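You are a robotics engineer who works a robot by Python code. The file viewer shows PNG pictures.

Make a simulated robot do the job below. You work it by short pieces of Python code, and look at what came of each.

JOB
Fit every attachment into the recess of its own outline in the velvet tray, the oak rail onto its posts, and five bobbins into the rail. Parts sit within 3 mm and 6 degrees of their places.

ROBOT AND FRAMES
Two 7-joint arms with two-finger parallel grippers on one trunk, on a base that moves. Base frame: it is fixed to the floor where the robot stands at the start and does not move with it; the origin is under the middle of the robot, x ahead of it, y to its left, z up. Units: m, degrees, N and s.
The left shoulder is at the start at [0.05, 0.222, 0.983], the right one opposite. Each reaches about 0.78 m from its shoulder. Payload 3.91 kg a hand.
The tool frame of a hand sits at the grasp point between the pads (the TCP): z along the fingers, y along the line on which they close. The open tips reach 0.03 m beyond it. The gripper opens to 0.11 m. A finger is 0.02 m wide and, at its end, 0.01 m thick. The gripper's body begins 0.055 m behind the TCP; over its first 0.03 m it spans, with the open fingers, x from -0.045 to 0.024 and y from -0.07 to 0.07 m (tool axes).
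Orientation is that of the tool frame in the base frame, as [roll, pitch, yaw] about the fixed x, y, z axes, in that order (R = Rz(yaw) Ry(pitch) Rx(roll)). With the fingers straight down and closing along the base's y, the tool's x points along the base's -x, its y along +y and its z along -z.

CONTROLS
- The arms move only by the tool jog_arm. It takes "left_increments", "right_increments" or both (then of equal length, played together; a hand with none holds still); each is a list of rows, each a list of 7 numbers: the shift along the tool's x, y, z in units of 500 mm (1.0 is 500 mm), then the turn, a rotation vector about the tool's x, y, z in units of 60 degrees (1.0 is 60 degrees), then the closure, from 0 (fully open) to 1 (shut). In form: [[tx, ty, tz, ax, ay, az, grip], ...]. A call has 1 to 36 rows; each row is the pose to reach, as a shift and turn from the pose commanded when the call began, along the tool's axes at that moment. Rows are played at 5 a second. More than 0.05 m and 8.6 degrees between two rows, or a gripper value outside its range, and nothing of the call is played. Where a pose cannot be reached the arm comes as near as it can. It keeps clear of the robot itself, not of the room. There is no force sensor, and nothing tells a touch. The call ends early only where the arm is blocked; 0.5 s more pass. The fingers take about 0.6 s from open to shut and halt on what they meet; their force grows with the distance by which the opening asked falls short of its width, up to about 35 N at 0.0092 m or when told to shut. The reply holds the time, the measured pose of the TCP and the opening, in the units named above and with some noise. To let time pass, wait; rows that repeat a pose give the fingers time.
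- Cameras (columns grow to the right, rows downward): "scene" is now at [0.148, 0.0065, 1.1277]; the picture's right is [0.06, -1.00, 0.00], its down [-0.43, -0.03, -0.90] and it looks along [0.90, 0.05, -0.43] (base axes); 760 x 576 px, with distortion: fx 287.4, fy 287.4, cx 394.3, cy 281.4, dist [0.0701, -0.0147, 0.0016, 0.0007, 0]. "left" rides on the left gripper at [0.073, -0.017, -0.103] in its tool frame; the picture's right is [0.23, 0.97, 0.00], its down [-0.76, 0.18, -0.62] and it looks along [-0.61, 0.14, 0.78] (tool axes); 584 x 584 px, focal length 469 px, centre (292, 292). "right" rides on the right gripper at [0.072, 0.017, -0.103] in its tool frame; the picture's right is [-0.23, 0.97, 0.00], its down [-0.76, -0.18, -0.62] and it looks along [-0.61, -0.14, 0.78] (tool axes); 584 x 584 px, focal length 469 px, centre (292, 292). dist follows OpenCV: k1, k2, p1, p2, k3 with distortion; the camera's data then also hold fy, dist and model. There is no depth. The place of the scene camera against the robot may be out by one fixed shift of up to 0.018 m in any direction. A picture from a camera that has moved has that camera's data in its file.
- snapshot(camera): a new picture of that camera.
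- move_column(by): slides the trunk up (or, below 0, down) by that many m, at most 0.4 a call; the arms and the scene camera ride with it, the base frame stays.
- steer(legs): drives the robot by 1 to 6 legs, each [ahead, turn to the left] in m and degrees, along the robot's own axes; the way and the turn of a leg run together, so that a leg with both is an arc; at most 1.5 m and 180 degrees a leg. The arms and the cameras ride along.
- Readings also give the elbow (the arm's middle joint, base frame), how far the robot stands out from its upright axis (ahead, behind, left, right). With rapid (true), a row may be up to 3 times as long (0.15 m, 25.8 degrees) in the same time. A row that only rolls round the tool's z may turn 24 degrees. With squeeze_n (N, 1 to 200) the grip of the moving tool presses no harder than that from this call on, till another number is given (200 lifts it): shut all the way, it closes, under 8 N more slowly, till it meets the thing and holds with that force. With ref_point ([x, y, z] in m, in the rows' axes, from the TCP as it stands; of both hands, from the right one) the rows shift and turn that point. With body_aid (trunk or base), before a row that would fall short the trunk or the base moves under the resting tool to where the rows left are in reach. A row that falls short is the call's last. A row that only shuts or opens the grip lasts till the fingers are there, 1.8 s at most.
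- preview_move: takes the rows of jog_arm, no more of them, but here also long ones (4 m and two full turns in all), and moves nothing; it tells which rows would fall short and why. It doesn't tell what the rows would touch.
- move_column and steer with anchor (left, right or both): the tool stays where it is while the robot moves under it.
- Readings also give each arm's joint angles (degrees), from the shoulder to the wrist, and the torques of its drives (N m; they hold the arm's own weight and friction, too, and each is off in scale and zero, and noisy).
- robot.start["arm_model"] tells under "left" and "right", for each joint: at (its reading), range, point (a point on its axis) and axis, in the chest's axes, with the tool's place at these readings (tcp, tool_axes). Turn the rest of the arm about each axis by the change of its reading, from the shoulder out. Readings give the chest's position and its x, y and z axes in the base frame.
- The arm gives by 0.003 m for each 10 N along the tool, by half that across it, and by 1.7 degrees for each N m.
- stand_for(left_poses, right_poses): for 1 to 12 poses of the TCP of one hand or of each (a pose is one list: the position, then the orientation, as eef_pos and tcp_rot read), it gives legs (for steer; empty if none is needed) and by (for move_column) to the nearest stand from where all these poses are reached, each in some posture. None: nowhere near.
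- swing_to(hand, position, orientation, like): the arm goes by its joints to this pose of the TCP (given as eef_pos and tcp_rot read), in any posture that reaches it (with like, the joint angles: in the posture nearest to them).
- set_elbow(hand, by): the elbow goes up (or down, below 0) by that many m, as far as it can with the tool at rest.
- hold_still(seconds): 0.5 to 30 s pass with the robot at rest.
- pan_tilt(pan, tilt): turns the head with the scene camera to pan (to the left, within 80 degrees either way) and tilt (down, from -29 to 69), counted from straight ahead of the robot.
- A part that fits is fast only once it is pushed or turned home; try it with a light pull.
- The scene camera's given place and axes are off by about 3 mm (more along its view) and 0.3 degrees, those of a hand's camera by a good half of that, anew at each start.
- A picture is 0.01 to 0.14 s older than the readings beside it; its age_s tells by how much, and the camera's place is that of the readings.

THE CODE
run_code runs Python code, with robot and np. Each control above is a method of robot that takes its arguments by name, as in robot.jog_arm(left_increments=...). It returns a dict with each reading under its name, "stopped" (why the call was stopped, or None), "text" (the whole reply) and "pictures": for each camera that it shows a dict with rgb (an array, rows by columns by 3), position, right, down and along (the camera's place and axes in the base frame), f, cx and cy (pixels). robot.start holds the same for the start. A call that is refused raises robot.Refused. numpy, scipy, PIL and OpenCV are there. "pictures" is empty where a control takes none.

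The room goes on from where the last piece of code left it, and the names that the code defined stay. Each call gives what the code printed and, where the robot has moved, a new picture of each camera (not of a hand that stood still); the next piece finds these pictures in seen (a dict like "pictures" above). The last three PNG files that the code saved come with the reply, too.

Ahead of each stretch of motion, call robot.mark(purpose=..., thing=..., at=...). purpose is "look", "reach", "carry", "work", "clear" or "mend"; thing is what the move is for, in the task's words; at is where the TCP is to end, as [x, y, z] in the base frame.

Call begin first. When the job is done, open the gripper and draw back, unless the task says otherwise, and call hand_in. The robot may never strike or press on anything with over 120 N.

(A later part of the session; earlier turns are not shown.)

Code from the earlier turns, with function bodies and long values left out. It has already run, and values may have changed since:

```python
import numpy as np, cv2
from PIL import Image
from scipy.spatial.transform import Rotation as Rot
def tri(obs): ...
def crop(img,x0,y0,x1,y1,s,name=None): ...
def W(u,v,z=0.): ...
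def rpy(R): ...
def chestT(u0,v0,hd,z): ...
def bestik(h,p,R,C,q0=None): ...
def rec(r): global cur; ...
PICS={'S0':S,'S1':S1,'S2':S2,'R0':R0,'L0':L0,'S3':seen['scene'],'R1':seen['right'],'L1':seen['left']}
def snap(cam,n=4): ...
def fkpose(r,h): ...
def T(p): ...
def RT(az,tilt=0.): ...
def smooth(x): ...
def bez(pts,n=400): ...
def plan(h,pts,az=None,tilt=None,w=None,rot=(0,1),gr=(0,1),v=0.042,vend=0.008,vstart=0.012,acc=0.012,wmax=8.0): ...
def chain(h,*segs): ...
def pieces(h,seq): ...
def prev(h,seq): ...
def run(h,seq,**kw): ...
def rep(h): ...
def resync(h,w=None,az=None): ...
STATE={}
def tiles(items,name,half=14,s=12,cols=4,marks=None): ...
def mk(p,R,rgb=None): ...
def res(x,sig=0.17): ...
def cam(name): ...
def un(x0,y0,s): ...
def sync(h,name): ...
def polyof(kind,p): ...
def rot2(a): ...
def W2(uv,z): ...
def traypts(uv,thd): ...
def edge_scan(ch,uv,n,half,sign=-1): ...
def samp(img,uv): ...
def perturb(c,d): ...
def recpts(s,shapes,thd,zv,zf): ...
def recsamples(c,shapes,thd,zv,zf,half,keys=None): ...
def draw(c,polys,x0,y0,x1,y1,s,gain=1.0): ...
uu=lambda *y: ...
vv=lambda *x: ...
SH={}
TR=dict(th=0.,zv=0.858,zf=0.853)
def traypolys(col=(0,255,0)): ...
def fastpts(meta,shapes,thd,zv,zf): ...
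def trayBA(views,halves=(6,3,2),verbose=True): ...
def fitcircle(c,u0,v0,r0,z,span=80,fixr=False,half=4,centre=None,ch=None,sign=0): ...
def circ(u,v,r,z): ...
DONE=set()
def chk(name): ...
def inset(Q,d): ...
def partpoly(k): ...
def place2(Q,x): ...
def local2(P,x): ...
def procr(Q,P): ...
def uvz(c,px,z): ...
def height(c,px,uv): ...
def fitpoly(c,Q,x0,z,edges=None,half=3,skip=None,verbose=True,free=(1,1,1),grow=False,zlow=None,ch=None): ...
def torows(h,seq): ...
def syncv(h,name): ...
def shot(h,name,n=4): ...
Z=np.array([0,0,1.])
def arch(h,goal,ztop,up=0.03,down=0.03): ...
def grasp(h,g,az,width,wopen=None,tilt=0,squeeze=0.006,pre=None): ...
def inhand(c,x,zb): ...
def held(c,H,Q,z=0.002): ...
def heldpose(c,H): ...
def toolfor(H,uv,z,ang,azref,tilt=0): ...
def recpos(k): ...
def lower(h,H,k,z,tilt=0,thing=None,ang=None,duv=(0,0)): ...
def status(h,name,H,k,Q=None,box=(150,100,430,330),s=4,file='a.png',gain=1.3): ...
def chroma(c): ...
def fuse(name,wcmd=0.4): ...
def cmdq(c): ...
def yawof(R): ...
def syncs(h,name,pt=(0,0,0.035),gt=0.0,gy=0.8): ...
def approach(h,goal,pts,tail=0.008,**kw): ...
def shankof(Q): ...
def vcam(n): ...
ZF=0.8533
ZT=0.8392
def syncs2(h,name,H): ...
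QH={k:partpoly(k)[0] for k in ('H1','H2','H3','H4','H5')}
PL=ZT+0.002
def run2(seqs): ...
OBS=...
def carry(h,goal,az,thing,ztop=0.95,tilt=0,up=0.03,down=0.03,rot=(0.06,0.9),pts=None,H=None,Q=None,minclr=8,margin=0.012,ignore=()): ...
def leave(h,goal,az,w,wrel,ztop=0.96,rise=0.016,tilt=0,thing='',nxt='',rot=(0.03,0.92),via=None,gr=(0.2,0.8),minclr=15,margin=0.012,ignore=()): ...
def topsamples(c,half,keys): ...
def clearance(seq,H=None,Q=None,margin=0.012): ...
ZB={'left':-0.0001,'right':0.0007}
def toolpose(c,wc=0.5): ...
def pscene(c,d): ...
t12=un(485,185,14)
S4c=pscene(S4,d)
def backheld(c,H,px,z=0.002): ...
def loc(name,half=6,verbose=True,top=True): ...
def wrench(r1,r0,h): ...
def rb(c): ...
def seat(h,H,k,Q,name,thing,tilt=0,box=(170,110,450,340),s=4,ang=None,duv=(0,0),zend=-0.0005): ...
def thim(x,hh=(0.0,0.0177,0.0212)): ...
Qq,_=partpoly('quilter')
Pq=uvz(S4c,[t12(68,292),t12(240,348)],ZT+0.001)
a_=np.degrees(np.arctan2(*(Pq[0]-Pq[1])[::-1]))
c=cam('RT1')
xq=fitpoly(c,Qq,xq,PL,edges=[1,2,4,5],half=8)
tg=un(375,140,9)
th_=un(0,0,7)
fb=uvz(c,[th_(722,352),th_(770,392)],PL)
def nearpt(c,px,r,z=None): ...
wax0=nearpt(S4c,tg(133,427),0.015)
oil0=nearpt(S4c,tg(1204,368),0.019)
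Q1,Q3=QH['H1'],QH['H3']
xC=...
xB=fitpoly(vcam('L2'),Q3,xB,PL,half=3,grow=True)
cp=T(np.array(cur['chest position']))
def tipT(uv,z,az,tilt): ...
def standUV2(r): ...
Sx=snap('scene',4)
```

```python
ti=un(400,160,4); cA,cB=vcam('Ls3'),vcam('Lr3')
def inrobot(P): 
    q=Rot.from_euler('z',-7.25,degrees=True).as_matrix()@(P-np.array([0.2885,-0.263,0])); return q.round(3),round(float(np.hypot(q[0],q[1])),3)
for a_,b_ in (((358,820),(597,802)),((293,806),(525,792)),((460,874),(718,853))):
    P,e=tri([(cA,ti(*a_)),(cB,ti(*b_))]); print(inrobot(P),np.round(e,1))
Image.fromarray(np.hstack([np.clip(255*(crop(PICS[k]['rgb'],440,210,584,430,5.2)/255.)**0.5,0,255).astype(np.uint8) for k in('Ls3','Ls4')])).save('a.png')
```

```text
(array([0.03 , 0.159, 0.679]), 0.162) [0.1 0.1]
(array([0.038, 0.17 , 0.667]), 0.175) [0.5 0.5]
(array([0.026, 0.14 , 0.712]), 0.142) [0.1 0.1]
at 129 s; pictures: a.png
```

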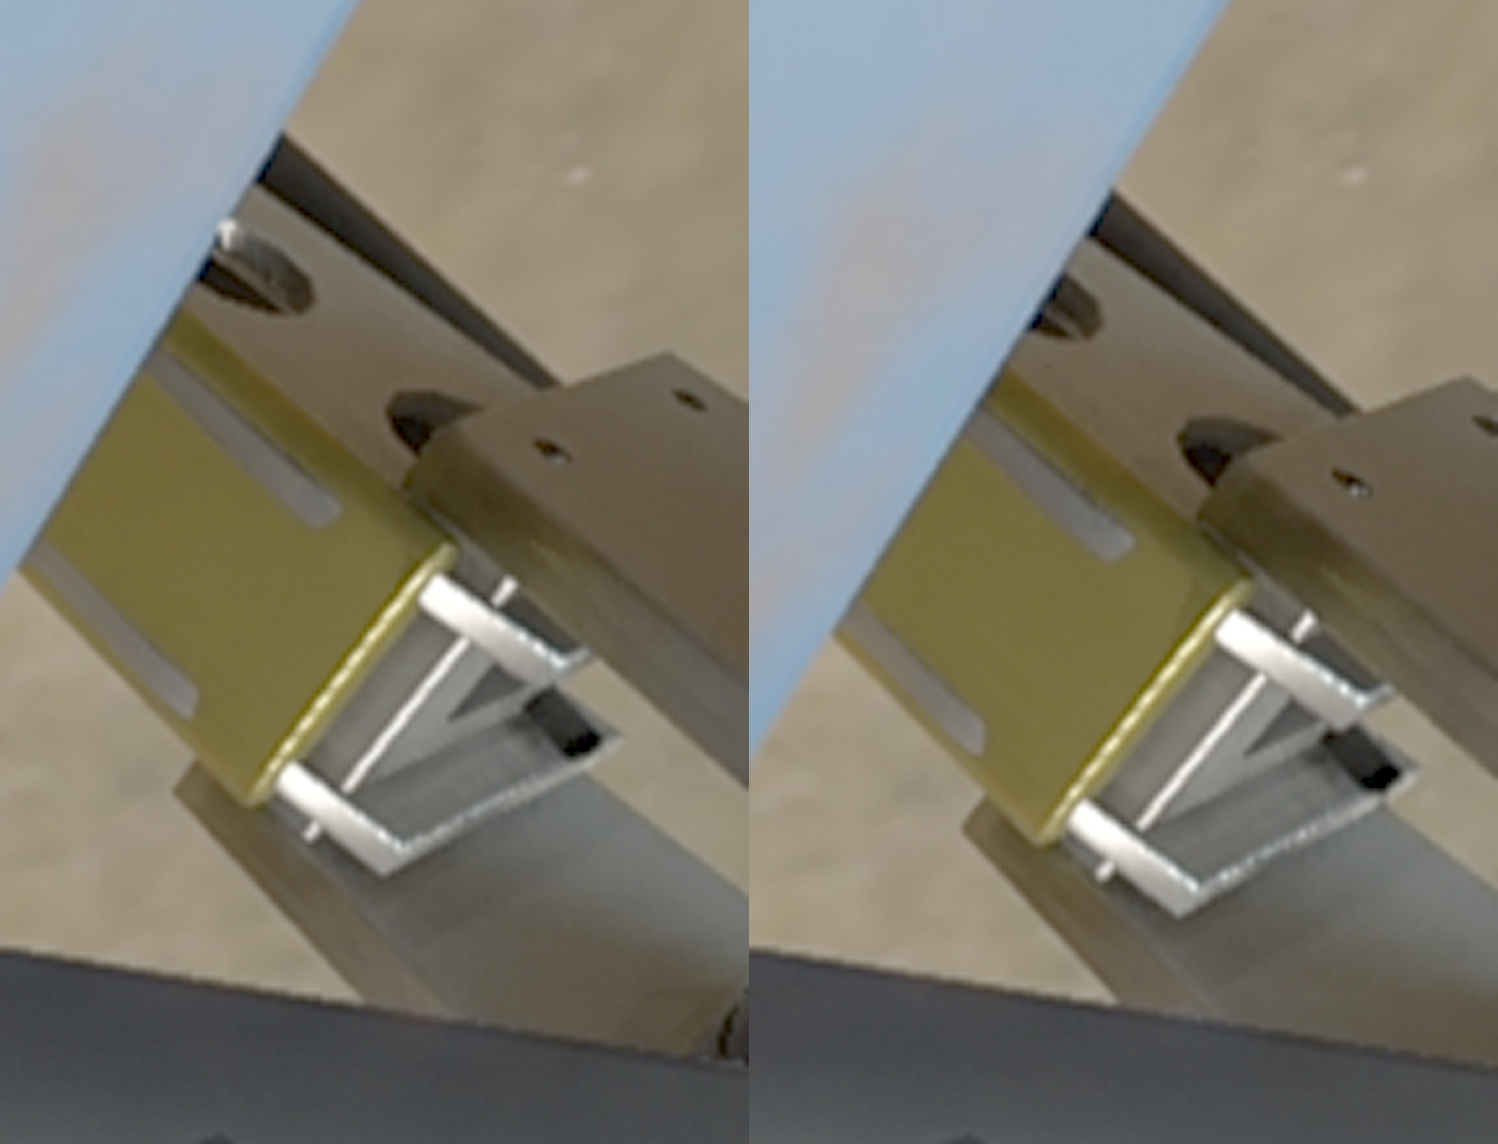

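```python
syncs('right','RT7',gy=0.8,gt=0.5)
OBS['oil0']=(1.035,-0.606,0.02,0.917)
p=STATE['right']['p'].copy(); mid=W(0.82,-0.545,0.94)
seq=chain('right',[dict(p=p+Z*0.007),dict(p=p+Z*0.02)],dict(pts=[p+Z*0.06,W(0.64,-0.47,0.965),W(0.77,-0.535,0.955),mid],az=-150,w=0.06,rot=(0.15,1),gr=(0.3,0.9)))
print(len(seq),prev('right',seq),clearance(seq,margin=0.006))
robot.mark(purpose="reach",thing="quilter",at=W(0.925,-0.553,0.9).tolist())
run('right',seq)
r=rec(robot.steer(legs=[[0,28]],anchor='right')); print(r['text']); rep('right'); print(T(cur['chest position']))
```

```text
sync [-0.41 -0.17 -0.45] [-0.01  0.   -0.3 ]
17 every row is in reach {'needle': 45, 'postR': 67}
right t 132.5 T [ 0.8193 -0.544   0.9398] err mm [-0.7  1.  -0.2] rot err [-0.  -0.   0.1] w 0.0596 q [85.2, 31.3, -80.7, 61.3, -96.9, 93.9, -1.4] elbow [ 0.56 -0.66  1.11] chest z 1.1321
time: 137.7
left_eef_pos: [0.326, 0.1176, 1.0009]
left_tcp_rot: [-179.8, -0.3, -153.6]
left_width: 0.0396
left_joint angles: [114.1, 87.4, -98.1, 143.8, -76.1, 98.5, -131.5]
left_joint torques: [4.18, -1.79, 4.45, -1.31, -0.02, 0.1, 0.03]
left_elbow: [0.0566, 0.2081, 1.143]
right_eef_pos: [0.8874, -0.4243, 0.9395]
right_tcp_rot: [179.8, -0.4, 38.0]
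right_width: 0.0596
right_joint angles: [77.4, 82.2, -76.3, 93.8, -91.8, 91.1, 8.6]
right_joint torques: [10.24, 2.49, 8.79, 0.25, -0.09, -0.14, 0.03]
right_elbow: [0.6714, -0.6205, 1.1235]
trunk travel left (down, up): [-0.374, 0.108]
robot x, y, heading: [0.2877, -0.2651, 35.3]
stands out: [0.497, 0.293, 0.58, 0.568]
chest position: [0.2887, -0.2632, 1.1321]
chest axes: [[0.8168, 0.577, 0.0], [-0.577, 0.8168, 0.0], [0.0, 0.0, 1.0]]
head pan, tilt: [0.0, 50.1]
right t 137.7 T [ 0.8197 -0.5437  0.9395] err mm [-0.3  1.3 -0.5] rot err [ 0.03 -0.45 -0.  ] w 0.0596 q [77.4, 82.2, -76.3, 93.8, -91.8, 91.1, 8.6] elbow [ 0.58 -0.71  1.12] chest z 1.1321
[ 0.24926003 -0.30081783  1.1321    ]
at 138 s; pictures: scene, right, left
```

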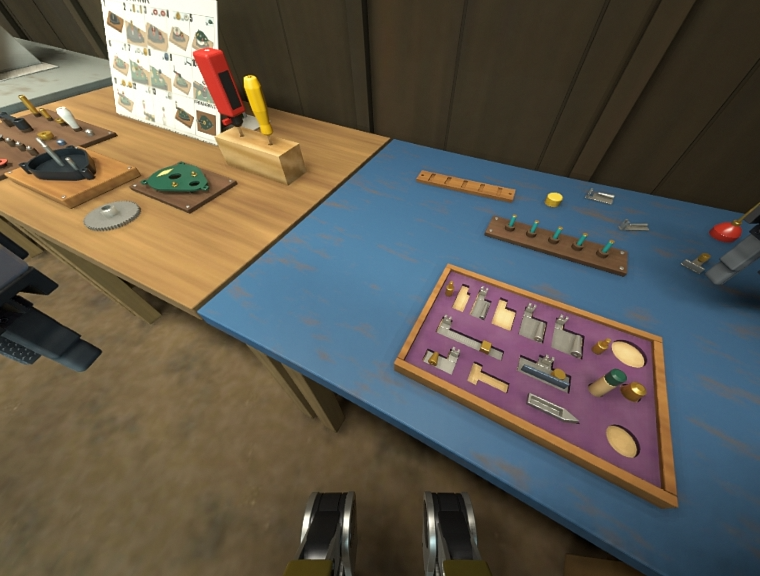

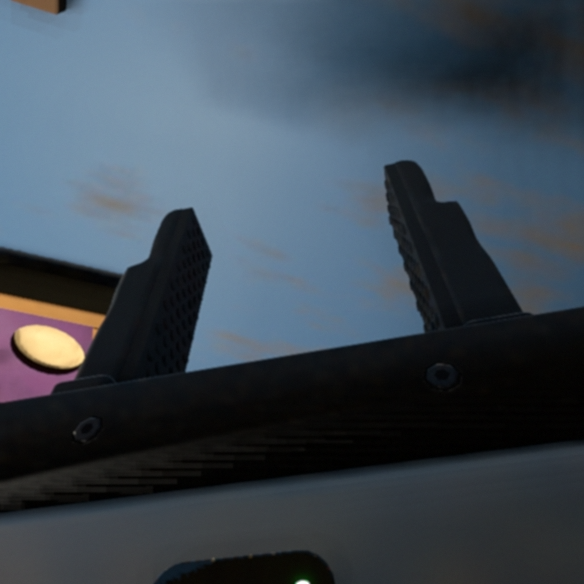

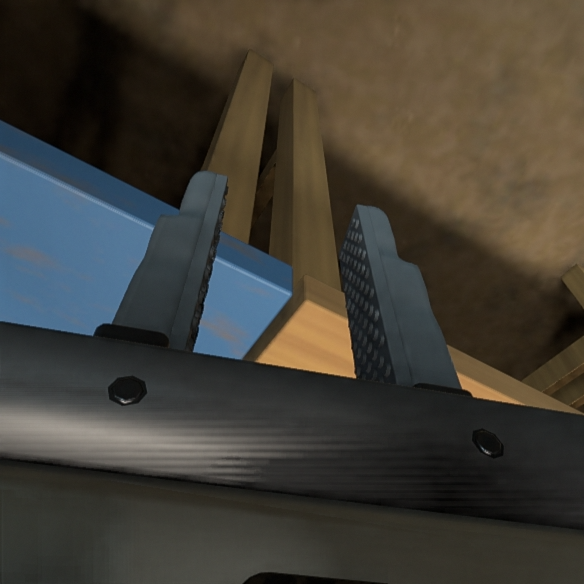

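```python
def goto(h,goal,pts,thing,purpose='reach',H=None,Q=None,minclr=10,margin=0.012,ignore=(),tail=0.008,**kw):
    seq=chain(h,*approach(h,goal,list(pts)+[goal],tail=tail,**kw)); t=prev(h,seq); cl=clearance(seq,H,Q,margin); print('rows',len(seq),'clearance',cl)
    if 'every row' not in t: print('PREVIEW',t); return False
    if any(v<minclr for k,v in cl.items() if k not in ignore): return False
    robot.mark(purpose=purpose,thing=thing,at=goal.tolist()); run(h,seq); return True
gq=W(*place2([0,-0.005],xq)[0],0.897)
if goto('right',gq,[W(0.88,-0.55,0.94),gq+Z*0.025],'quilter',az=xq[2]-180,w=0.064):
    shot('right','Rq1'); c=fuse('Rq1',0.2); xq1=fitpoly(c,Qq,xq,PL,half=6,grow=True)
    Image.fromarray(draw(c,[(W2(place2(Qq,xq1),PL),(255,0,0))],200,110,400,250,7,1.3)).save('a.png')
```

```text
rows 9 clearance {}
right t 139.8 T [ 0.9289 -0.5513  0.8978] err mm [-0.4  1.2  0.8] rot err [ 0.02 -0.58  0.04] w 0.0636 q [76.8, 61.4, -76.4, 54.3, -96.4, 87.4, -41.8] elbow [ 0.65 -0.63  1.1 ] chest z 1.1321
fit [ 9.2466e+02 -5.5076e+02  6.1090e+01 -1.3000e-01] {0: (6, -0.03), 1: (6, 0.1), 2: (33, 0.03), 3: (10, -0.24), 4: (19, -0.02), 5: (6, 0.16), 6: (5, 0.27)}
at 140 s; pictures: scene, right, a.png
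```

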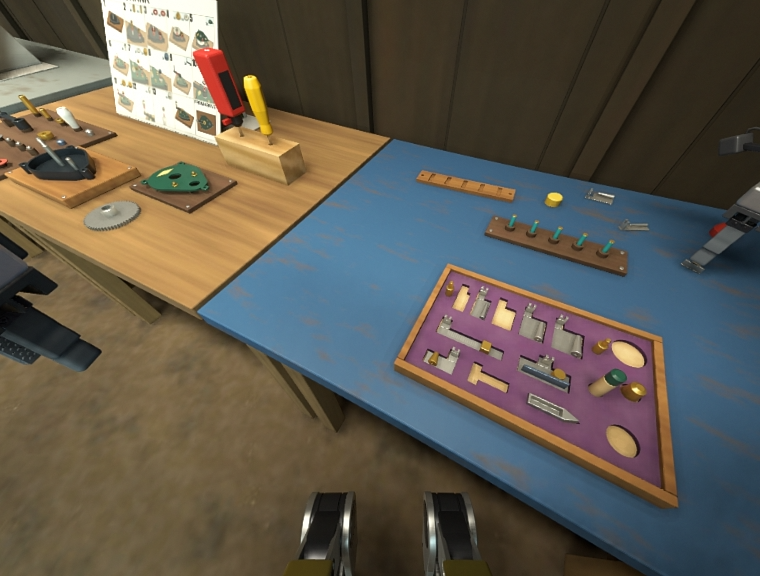

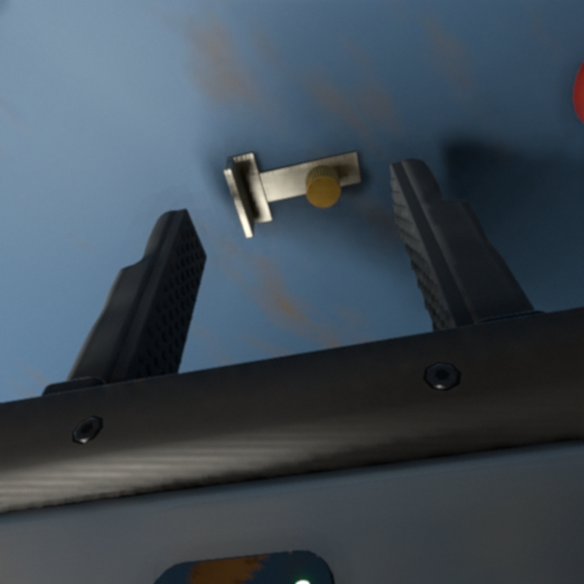

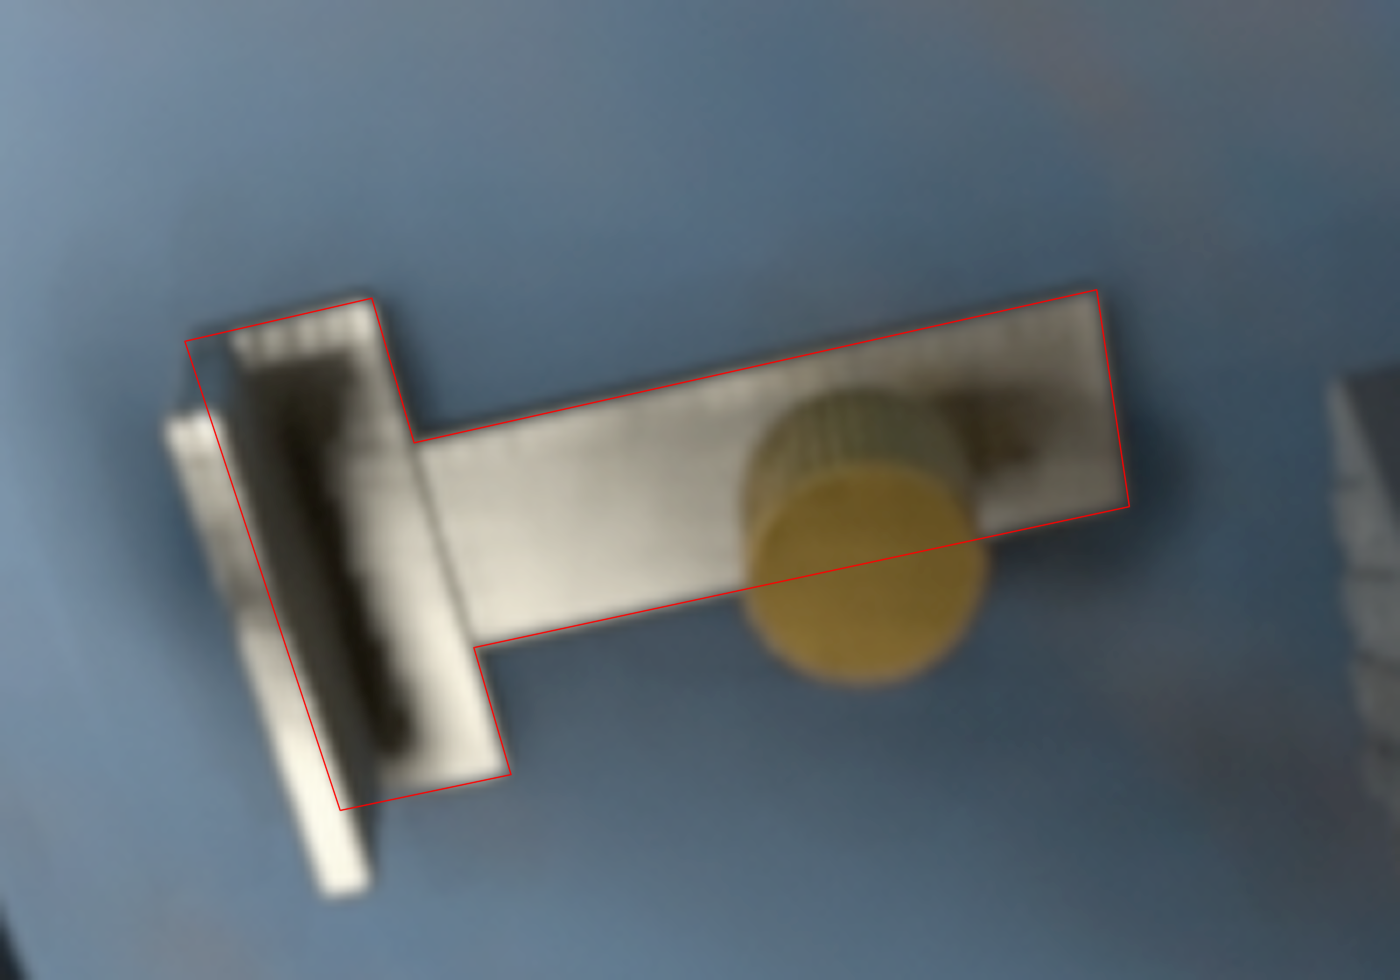

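```python
tj=un(200,110,7)
for z in (0.8486,0.850,0.851,0.852):
    print(z,(local2(uvz(c,[tj(163,420),tj(215,408),tj(322,899),tj(372,889)],z),xq1)*1000).round(1).tolist(),(local2(uvz(c,[tj(865,575),tj(745,590),tj(985,560)],z),xq1)*1000).round(1).tolist())
print((local2(uvz(c,[tj(845,388)],PL),xq1)*1000))
P,e=tri([(c,tj(163,420)),(cam('RT1'),th_(412,868))]); print(T(P),local2(T(P)[:2],xq1)*1000,e)
```

```text
0.8486 [[13.2, 17.5], [13.2, 14.8], [-15.3, 17.7], [-15.3, 14.9]] [[-3.1, -14.9], [-2.5, -8.7], [-3.7, -21.0]]
0.85 [[13.7, 17.1], [13.7, 14.5], [-14.5, 17.4], [-14.5, 14.5]] [[-2.4, -15.0], [-1.8, -8.8], [-3.0, -21.0]]
0.851 [[14.1, 16.9], [14.1, 14.2], [-13.9, 17.1], [-13.9, 14.3]] [[-1.9, -15.0], [-1.3, -8.9], [-2.5, -21.0]]
0.852 [[14.5, 16.7], [14.5, 14.0], [-13.3, 16.9], [-13.4, 14.1]] [[-1.4, -15.0], [-0.8, -9.0], [-2.0, -21.0]]
[[  3.85617964 -15.62961156]]
[ 0.9167898  -0.5300349   0.85147737] [[14.33639034 16.91075335]] [0.37822426267694453, 0.42811133020247616]
at 140 s; pictures: none, as the robot has not moved
```

```python
syncs('right','Rq1',gt=0.8)
g=W(*place2([0,-0.00205],xq1)[0],ZT+0.0065+0.03)
robot.mark(purpose="reach",thing="quilter",at=g.tolist())
grasp('right',g,xq1[2]-180,0.0379,squeeze=0.007); shot('right','Rq2'); c=fuse('Rq2')
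xq2=fitpoly(c,Qq,xq1,PL,half=5,grow=True)
Image.fromarray(draw(c,[(W2(place2(Qq,xq2),PL),(255,0,0))],200,140,400,280,7,1.5)).save('a.png')
def zests(n1,n2):
    a,b=PICS[n1],PICS[n2]; dz=b['cmd']['p'][2]-a['tp'][0][2]
    return [round(1000*x,2) for x in (toolpose(a,0.)[0][2]+dz,toolpose(a,1.)[0][2]+dz,fkpose(a['read'],a['hand'])[0][2]+ZB[a['hand']]+dz,a['cmd']['p'][2]+dz,toolpose(b,0.)[0][2],toolpose(b,1.)[0][2],fkpose(b['read'],b['hand'])[0][2]+ZB[b['hand']],b['tp'][0][2])]
print(zests('Rq1','Rq2'),zests('RT1','RT2'),zests('RD1','RD2'),zests('RE1','RE2'))
```

```text
sync [-0.14  0.76  0.87] [-0.04 -0.61  0.01]
right t 141.4 T [ 0.9268 -0.5526  0.8772] err mm [ 0.4 -0.8  1.5] rot err [ 0.22 -0.01  0.01] w 0.0369 q [74.3, 60.6, -76.5, 52.6, -95.7, 85.2, -42.5] elbow [ 0.65 -0.62  1.09] chest z 1.1321
fit [ 9.2459e+02 -5.5146e+02  6.1880e+01 -1.1000e-01] {0: (5, -0.07), 1: (6, -0.07), 2: (27, 0.0), 4: (13, -0.04), 5: (6, 0.05), 6: (4, 0.26)}
[np.float64(876.34), np.float64(875.5), np.float64(876.17), np.float64(874.84), np.float64(877.9), np.float64(876.66), np.float64(876.81), np.float64(876.65)] [np.float64(877.95), np.float64(878.57), np.float64(878.37), np.float64(878.05), np.float64(877.7), np.float64(877.97), np.float64(878.1), np.float64(877.98)] [np.float64(877.23), np.float64(877.24), np.float64(878.61), np.float64(877.13), np.float64(877.1), np.float64(877.48), np.float64(878.03), np.float64(877.25)] [np.float64(877.73), np.float64(877.7), np.float64(878.82), np.float64(877.63), np.float64(877.5), np.float64(878.2), np.float64(878.93), np.float64(877.87)]
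at 141 s; pictures: scene, right, a.png
```

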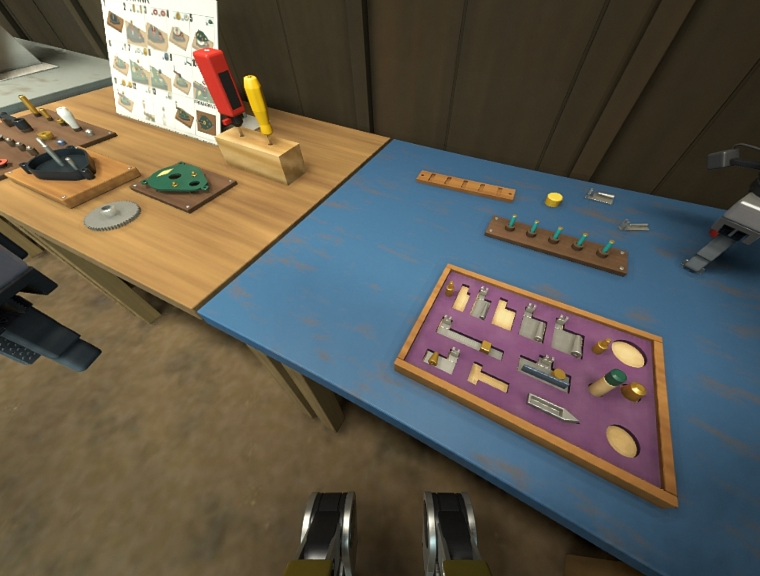

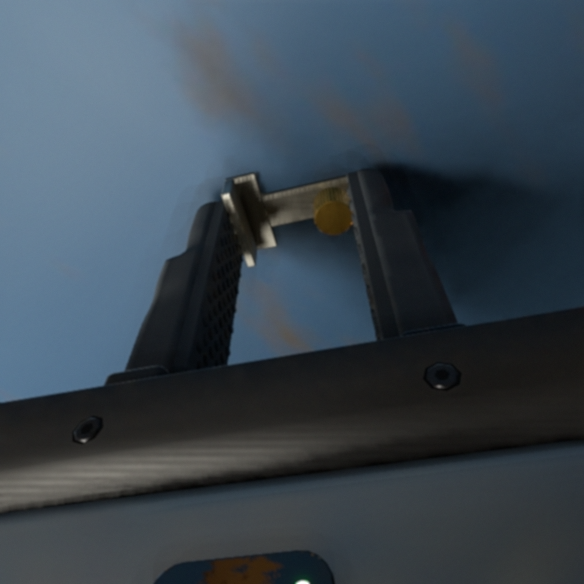

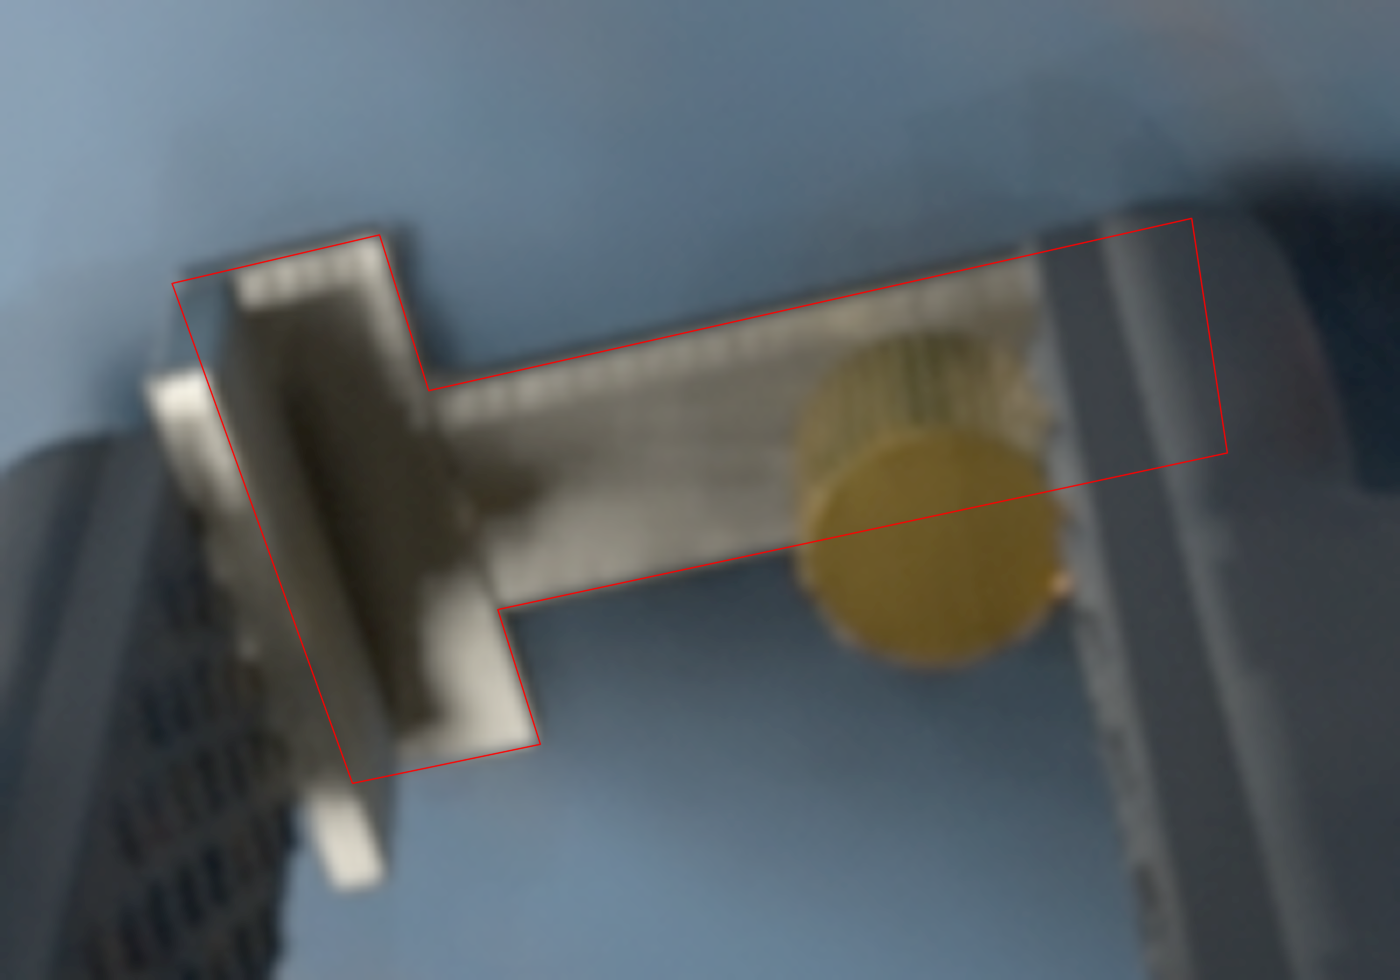

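```python
h='right'
print(STATE[h], xq2, Qq)
Hq=inhand(cam('Rq2'),xq2,ZT)
print(Hq)
tp,az=toolfor(Hq,recpos('quilter'),TR['zv']+0.004,TR['th'],-180); print(T(tp),az)
seq=chain(h,*approach(h,tp,arch(h,tp,0.97,0.035,0.035),az=az,tilt=0,rot=(0.06,0.9),vstart=0.006))
print(len(seq),clearance(seq,Hq,Qq)); print(prev(h,seq))
for s in seq: print(T(s['p']).round(3),round(s['az']))
```

```text
{'p': array([ 0.99423054, -0.41744293,  0.8757    ]), 'R': array([[ 0.35685932,  0.93415814,  0.        ],
       [ 0.93415814, -0.35685932,  0.        ],
       [ 0.        ,  0.        , -1.        ]]), 'az': np.float64(-118.90744116735976), 'tilt': np.float64(0.0), 'w': 0.030900000000000004} [ 0.92458893 -0.55145741 61.87898351] [[ 0.01411227  0.01685121]
 [ 0.01411227  0.00690552]
 [ 0.00610206  0.00690552]
 [ 0.00610206 -0.02906224]
 [-0.00606492 -0.02906224]
 [-0.00606492  0.00690552]
 [-0.01414941  0.00690552]
 [-0.01414941  0.01685121]]
(array([-0.00011947, -0.00227061,  0.03745404]), array([[ 0.99990971, -0.01320031,  0.00251429],
       [-0.0131929 , -0.99990865, -0.00294017],
       [ 0.00255287,  0.00290674, -0.99999252]]))
[ 0.54873923 -0.2907766   0.90095773] -180.75192107749854
19 {'bob4': 139, 'postR': 39, 'needle': 101}
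every row is in reach
[ 0.926 -0.551  0.887] -119
[ 0.918 -0.546  0.909] -119
[ 0.898 -0.532  0.932] -122
[ 0.867 -0.511  0.948] -127
[ 0.834 -0.488  0.958] -133
[ 0.8   -0.465  0.963] -140
[ 0.767 -0.441  0.966] -147
[ 0.733 -0.418  0.967] -154
[ 0.699 -0.395  0.967] -161
[ 0.665 -0.371  0.966] -168
[ 0.632 -0.348  0.963] -173
[ 0.6   -0.326  0.957] -178
[ 0.575 -0.309  0.949] -181
[ 0.557 -0.297  0.936] -181
[ 0.55  -0.292  0.92 ] -181
[ 0.549 -0.291  0.909] -181
[ 0.549 -0.291  0.904] -181
[ 0.549 -0.291  0.902] -181
[ 0.549 -0.291  0.901] -181
at 141 s; pictures: scene
```

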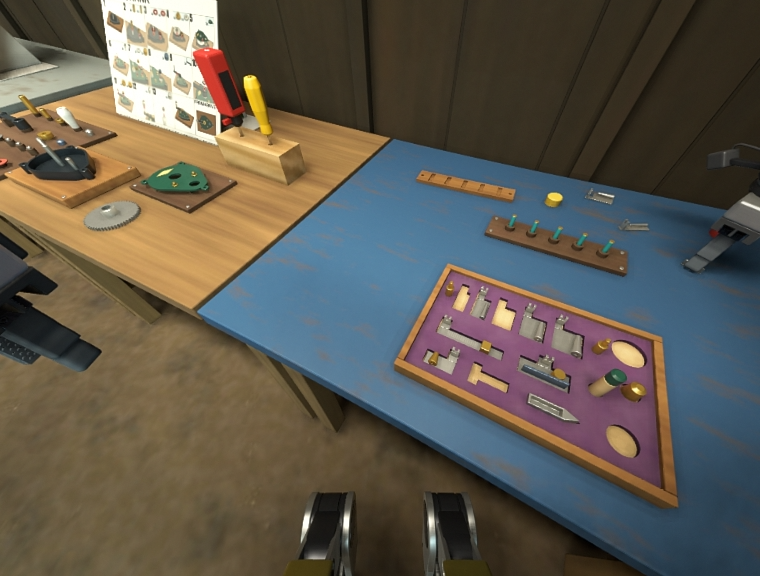

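```python
ok=carry(h,tp,az,'quilter',ztop=0.97,up=0.035,down=0.035,H=Hq,Q=Qq)
if ok:
    shot(h,'Rq3'); c=status(h,'Rq3',Hq,'quilter',Qq,box=(130,90,450,350),s=3)
```

```text
rows 19 clearance {'bob4': 139, 'postR': 39, 'needle': 101}
right t 145.4 T [ 0.5494 -0.2898  0.8991] err mm [ 0.7  1.  -1.9] rot err [ 0.6  -0.11  0.05] w 0.0369 q [74.2, 44.8, -84.7, 138.8, -102.2, 94.0, 120.9] elbow [ 0.68 -0.55  1.07] chest z 1.1311
loc Rq3 6 120 med [0.45, 0.1, 0.31] d [0.42 0.1  0.37] [-0.02  0.01 -0.1 ] bias [ 0.05 -0.07 -0.02] sd [0.15 0.2  0.31 0.13 0.14 0.06]
quilter off mm [1.4  0.91] z above floor 9.49 ang -0.05 tilt 0.42 cmd err [ 1.32  0.53 -0.73]
at 145 s; pictures: scene, right, a.png
```

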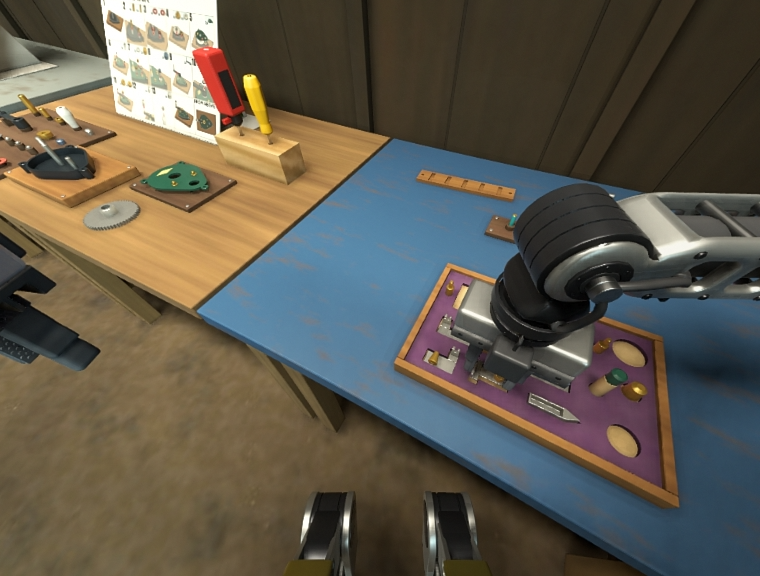

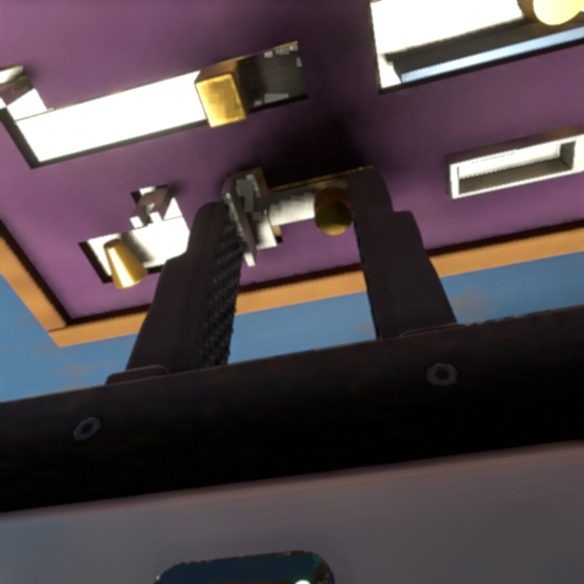

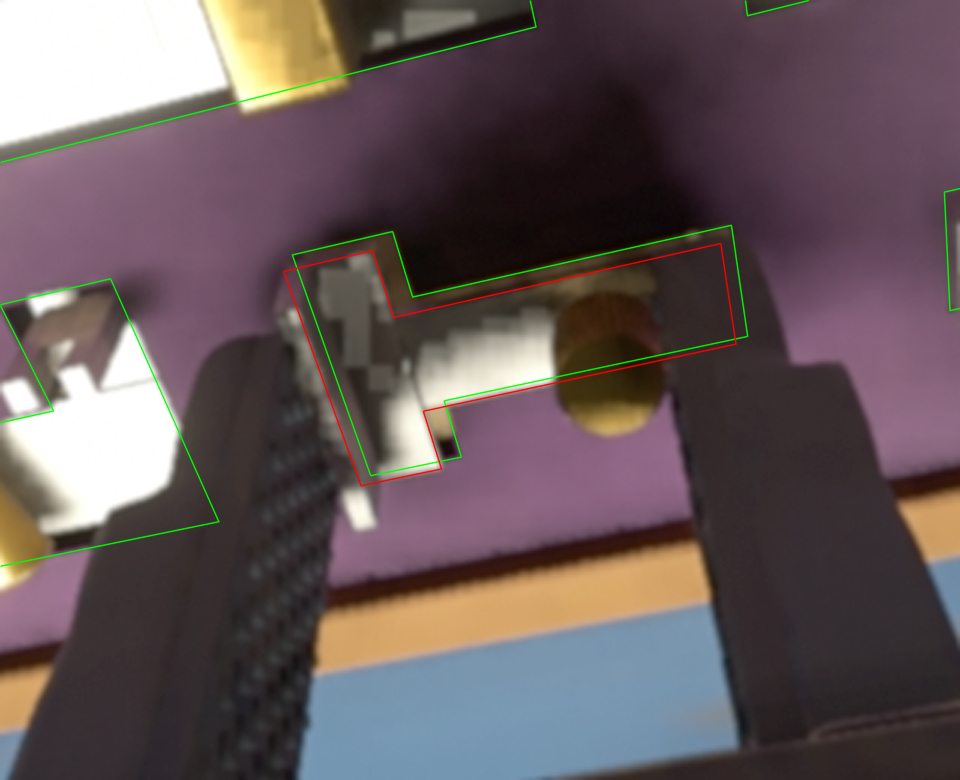

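```python
open('lib13.py','w').write('''
def seat(h,H,k,Q,name,thing,tilt=0,box=(170,110,450,340),s=4,ang=None,duv=(0,0),zend=-0.0005):
    st_=STATE[h]; r0=cur
    if SH[k][0]=='O' and ang is None: az=st_['az']; tp=W(*(recpos(k)+duv),ZF+0.0036)-RT(az,tilt)@H[0]
    else: tp,az=toolfor(H,recpos(k)+duv,ZF+0.0036,TR['th'],st_['az'],tilt)
    robot.mark(purpose="carry",thing=thing,at=(tp-Z*0.004).tolist())
    z0=st_['p'][2]; n=max(2,int(np.ceil((z0-tp[2])/0.0022))); zs=np.r_[z0-0.0007,np.linspace(z0-0.0007,tp[2],n)[1:]]
    run(h,chain(h,[dict(p=np.r_[tp[:2],zz],az=az,tilt=tilt) for zz in zs])); shot(h,name+'a'); c=status(h,name+'a',H,k,Q,box=box,s=s)
    o,a,_=heldpose(c,H); wr=wrench(cur,r0,h); print('wrench',wr)
    if o[2]-ZF>0.0047 or wr[1][2]>3.0: print('maybe not in'); return False
    return seat2(h,H,k,Q,name,o,box,s,duv,zend)
def seat2(h,H,k,Q,name,o,box=(170,110,450,340),s=4,duv=(0,0),zend=-0.0005):
    r0=cur; p0=STATE[h]['p'].copy(); d=W(*(0.4*(recpos(k)+duv-o[:2])),ZF+zend-o[2])
    run(h,chain(h,[dict(p=p0+d*f) for f in (0.55,1)])); shot(h,name+'b'); status(h,name+'b',H,k,Q,box=box,s=s); print('wrench',wrench(cur,r0,h)); return True
''')
exec(open('lib13.py').read())
syncs(h,'Rq3',pt=Hq[0],gy=0.6)
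print(seat(h,Hq,'quilter',Qq,'Rq4','quilter',box=(170,120,430,320),s=4))
```

```text
sync [ 1.4   0.91 -0.71] [ 0.59 -0.12 -0.05]
right t 146.3 T [ 0.5474 -0.2918  0.8932] err mm [-1.3 -1.  -1.2] rot err [ 0.7  -0.01  0.15] w 0.0369 q [73.3, 45.1, -85.5, 139.0, -103.7, 93.4, 120.8] elbow [ 0.68 -0.55  1.07] chest z 1.1311
loc Rq4a 7 112 med [0.68, 0.36] d [0.83 0.41 0.53] [-0.03  0.02 -0.14] bias [-0.02 -0.15  0.  ] sd [0.15 0.27 0.33 0.13 0.14 0.07]
quilter off mm [ 0.06 -0.94] z above floor 3.55 ang 0.02 tilt 0.48 cmd err [ 0.04 -1.36 -0.08]
wrench (array([-0.85, -0.08, -0.96,  0.27,  0.1 ,  0.13,  0.17]), array([2.5, 0.5, 3.1]), array([0.065, 0.439, 0.175]))
maybe not in
False
at 146 s; pictures: scene, right, a.png
```

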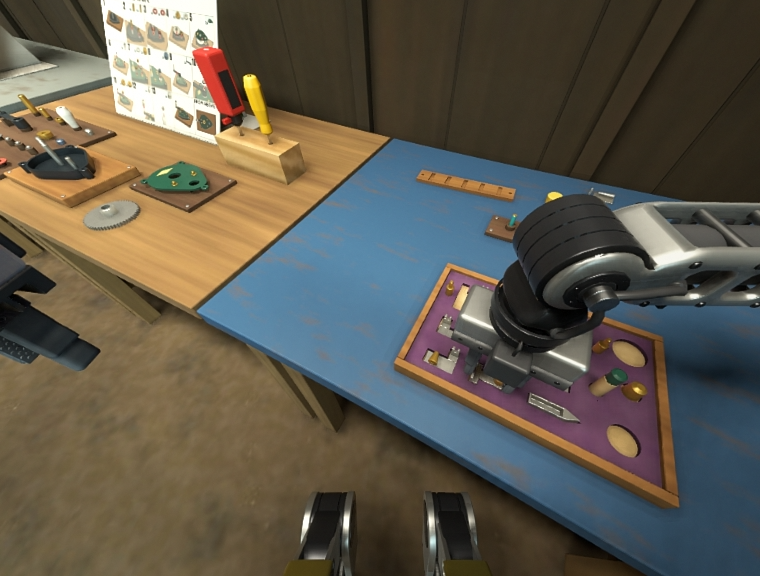

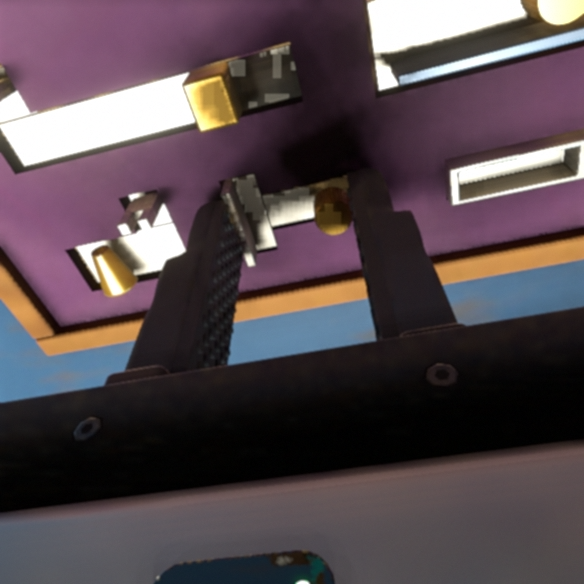

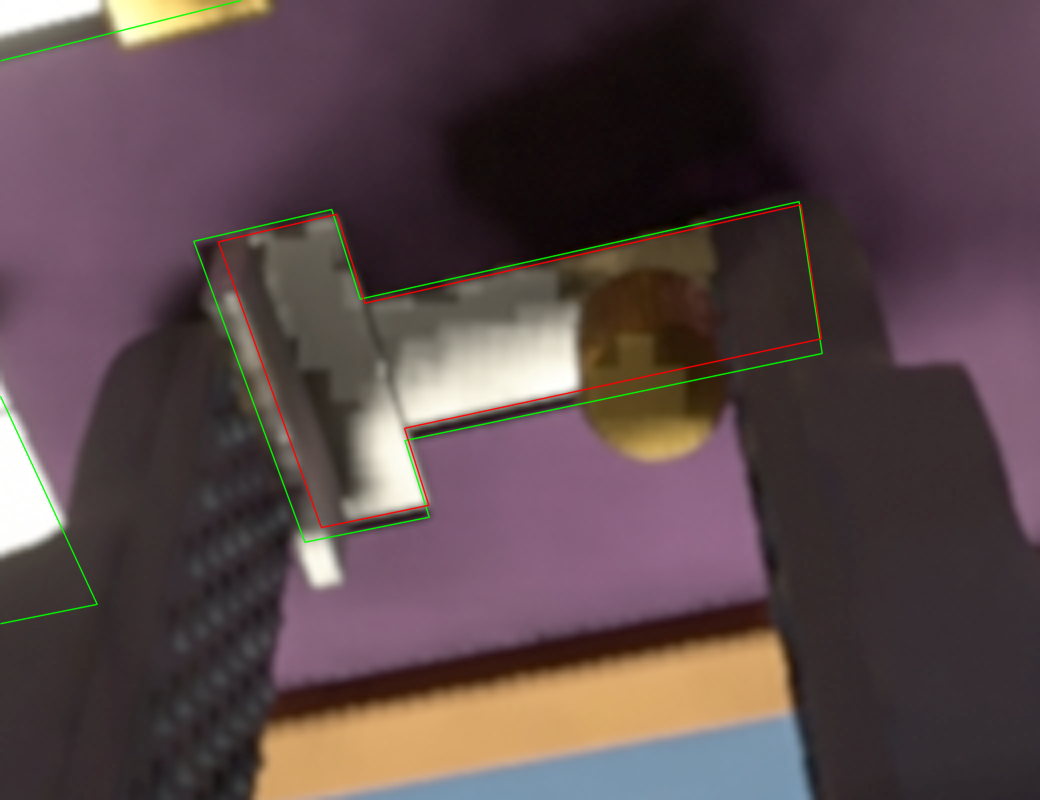

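```python
o,a,_=heldpose(vcam('Rq4a'),Hq)
seat2(h,Hq,'quilter',Qq,'Rq4',o,box=(170,120,430,320),s=4)
```

```text
right t 146.9 T [ 0.5482 -0.2914  0.8902] err mm [-0.5 -1.  -0.1] rot err [ 0.6  -0.11  0.15] w 0.0369 q [72.9, 45.0, -85.8, 138.8, -104.4, 93.3, 120.8] elbow [ 0.68 -0.55  1.07] chest z 1.1312
loc Rq4b 4 114 med [0.58, 0.38] d [ 1.09 -0.03  0.62] [-0.04  0.02 -0.17] bias [ 0.04 -0.14  0.  ] sd [0.13 0.19 0.26 0.13 0.14 0.07]
quilter off mm [-0.07 -0.81] z above floor 0.25 ang 0.04 tilt 0.41 cmd err [-0.11 -1.57  0.67]
wrench (array([-0.08, -0.37, -0.34, -0.86, -0.04,  0.  , -0.14]), array([-1.6, -3.6,  2. ]), array([ 0.667, -0.253, -0.141]))
at 147 s; pictures: scene, right, a.png
```

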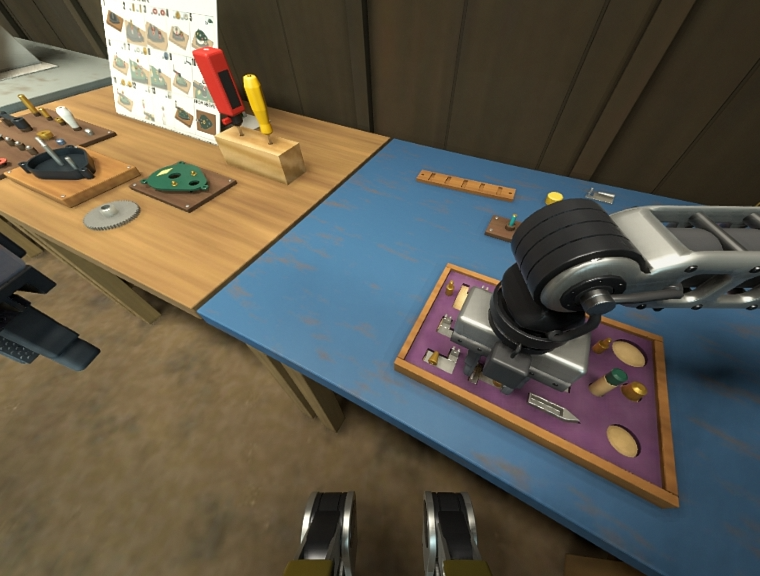

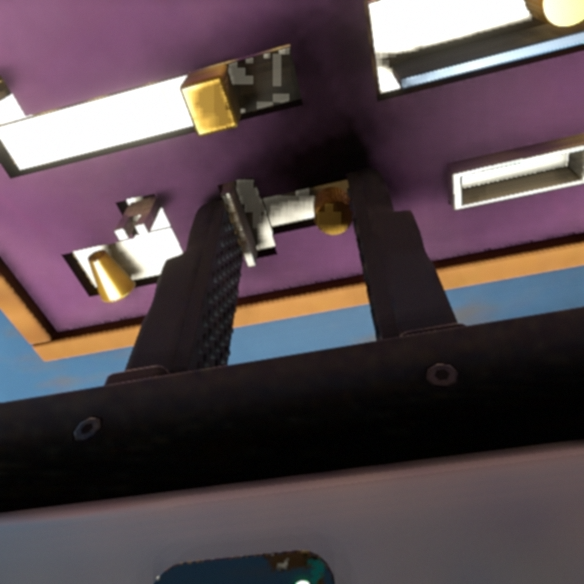

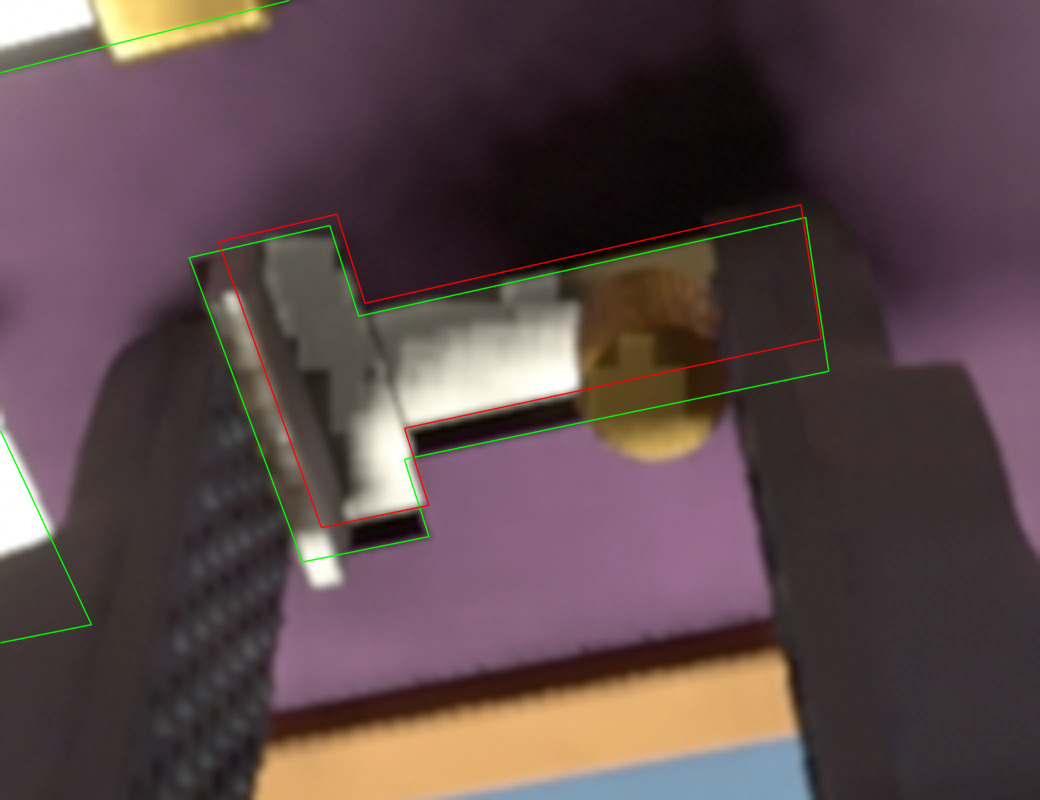

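```python
DONE.add('quilter')
C=(np.array(cur['chest position']),np.array(cur['chest axes']).T)
print(wax0, oil0, T(C[0]))
for az in (-150,-165,-180):
    for tl in (-12,-15,-19,-23):
        p=tipT(wax0[:2],ZT+0.011,az,tl)
        print(az,tl,bestik(h,p,RT(az,tl),C,cur['right_joint angles']))
print('place')
for az in (-180,-150,-120,-90,-60,-30,0,30,45):
    for tl in (-15,-19):
        p=tipT(recpos('wax'),ZF+0.011,az,tl)
        print(az,tl,bestik(h,p,RT(az,tl),C))
sc=snap('scene',4)
Image.fromarray(crop(sc['rgb'],500,160,700,290,5)).save('a.png')
```

```text
[ 1.01185273 -0.30988677] [ 1.03541171 -0.60643351] [ 0.24976908 -0.30078839  1.1312    ]
-150 -12 (array([  82.,   17.,  -74.,    8., -102.,   72.,  -13.]), np.float64(7.6), array([ 0.73, -0.31,  1.1 ]))
-150 -15 (array([ 83.,  18., -83.,  10., -92.,  69., -12.]), np.float64(0.0), array([ 0.74, -0.31,  1.1 ]))
-150 -19 (array([ 81.,  30., -84.,  32., -95.,  65.,  -0.]), np.float64(0.0), array([ 0.75, -0.37,  1.09]))
-150 -23 (array([ 79.,  35., -84.,  42., -98.,  61.,   5.]), np.float64(0.0), array([ 0.75, -0.4 ,  1.09]))
-165 -12 (array([  82.,   16.,  -70.,    8., -110.,   72.,    4.]), np.float64(6.4), array([ 0.73, -0.3 ,  1.1 ]))
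-165 -15 (array([ 83.,  21., -87.,  18., -95.,  69.,  10.]), np.float64(0.0), array([ 0.74, -0.32,  1.1 ]))
-165 -19 (array([ 82.,  29., -88.,  35., -99.,  65.,  20.]), np.float64(0.0), array([ 0.75, -0.37,  1.09]))
-165 -23 (array([  81.,   34.,  -89.,   44., -102.,   61.,   26.]), np.float64(0.0), array([ 0.75, -0.39,  1.09]))
-180 -12 (array([  83.,   15.,  -76.,    8., -107.,   72.,   21.]), np.float64(7.6), array([ 0.73, -0.29,  1.1 ]))
-180 -15 (array([ 83.,  15., -87.,   9., -98.,  70.,  23.]), np.float64(0.0), array([ 0.73, -0.3 ,  1.1 ]))
-180 -19 (array([  83.,   26.,  -91.,   32., -101.,   67.,   37.]), np.float64(0.0), array([ 0.75, -0.35,  1.1 ]))
-180 -23 (array([  83.,   31.,  -92.,   42., -106.,   64.,   44.]), np.float64(0.0), array([ 0.75, -0.37,  1.1 ]))
place
-180 -15 (array([ 121.,   65., -147.,  144., -112.,   69.,  106.]), np.float64(78.1), array([ 0.71, -0.56,  1.19]))
-180 -19 (array([ 118.,   59., -147.,  144., -118.,   68.,  115.]), np.float64(88.1), array([ 0.73, -0.53,  1.19]))
-150 -15 (array([ -27.,  127.,  -11.,  144., -113.,   32.,   70.]), np.float64(76.8), array([ 0.68, -0.56,  1.28]))
-150 -19 (array([ -21.,  120.,  -19.,  144., -122.,   33.,   70.]), np.float64(86.0), array([ 0.67, -0.59,  1.26]))
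-120 -15 (array([ -1., 114., -34., 144., -99.,  36.,  15.]), np.float64(59.8), array([ 0.63, -0.63,  1.24]))
-120 -19 (array([  -0.,  119.,  -42.,  144., -102.,   23.,   12.]), np.float64(62.2), array([ 0.62, -0.62,  1.26]))
-90 -15 (array([ 100.,  105., -118.,  144.,  -96.,   69.,  -25.]), np.float64(38.8), array([ 0.58, -0.69,  1.11]))
-90 -19 (array([  92.,  109., -112.,  144.,  -93.,   63.,  -32.]), np.float64(35.8), array([ 0.56, -0.7 ,  1.12]))
-60 -15 (array([  85.,  100., -103.,  144.,  -90.,   70.,  -52.]), np.float64(19.6), array([ 0.6 , -0.68,  1.13]))
-60 -19 (array([ 26., 107., -52., 144., -82.,  51., -58.]), np.float64(12.7), array([ 0.61, -0.66,  1.2 ]))
-30 -15 (array([  3., 101., -23., 144., -84.,  65., -76.]), np.float64(5.5), array([ 0.64, -0.65,  1.18]))
-30 -19 (array([ 13., 100., -34., 143., -81.,  65., -80.]), np.float64(0.0), array([ 0.63, -0.65,  1.17]))
0 -15 (array([ 53.,  86., -68., 143., -88.,  85., -97.]), np.float64(0.0), array([ 0.66, -0.64,  1.11]))
0 -19 (array([ 56.,  85., -71., 140., -84.,  86., -99.]), np.float64(0.0), array([ 0.66, -0.63,  1.11]))
30 -15 (array([  74.,   79.,  -88.,  144.,  -90.,   91., -118.]), np.float64(0.0), array([ 0.68, -0.61,  1.11]))
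30 -19 (array([  77.,   77.,  -92.,  140.,  -86.,   92., -119.]), np.float64(0.0), array([ 0.69, -0.6 ,  1.11]))
45 -15 (array([  83.,   75.,  -98.,  144.,  -91.,   92., -129.]), np.float64(2.0), array([ 0.7 , -0.59,  1.12]))
45 -19 (array([  83.,   73.,  -99.,  142.,  -88.,   94., -128.]), np.float64(0.0), array([ 0.71, -0.58,  1.12]))
at 147 s; pictures: a.png
```

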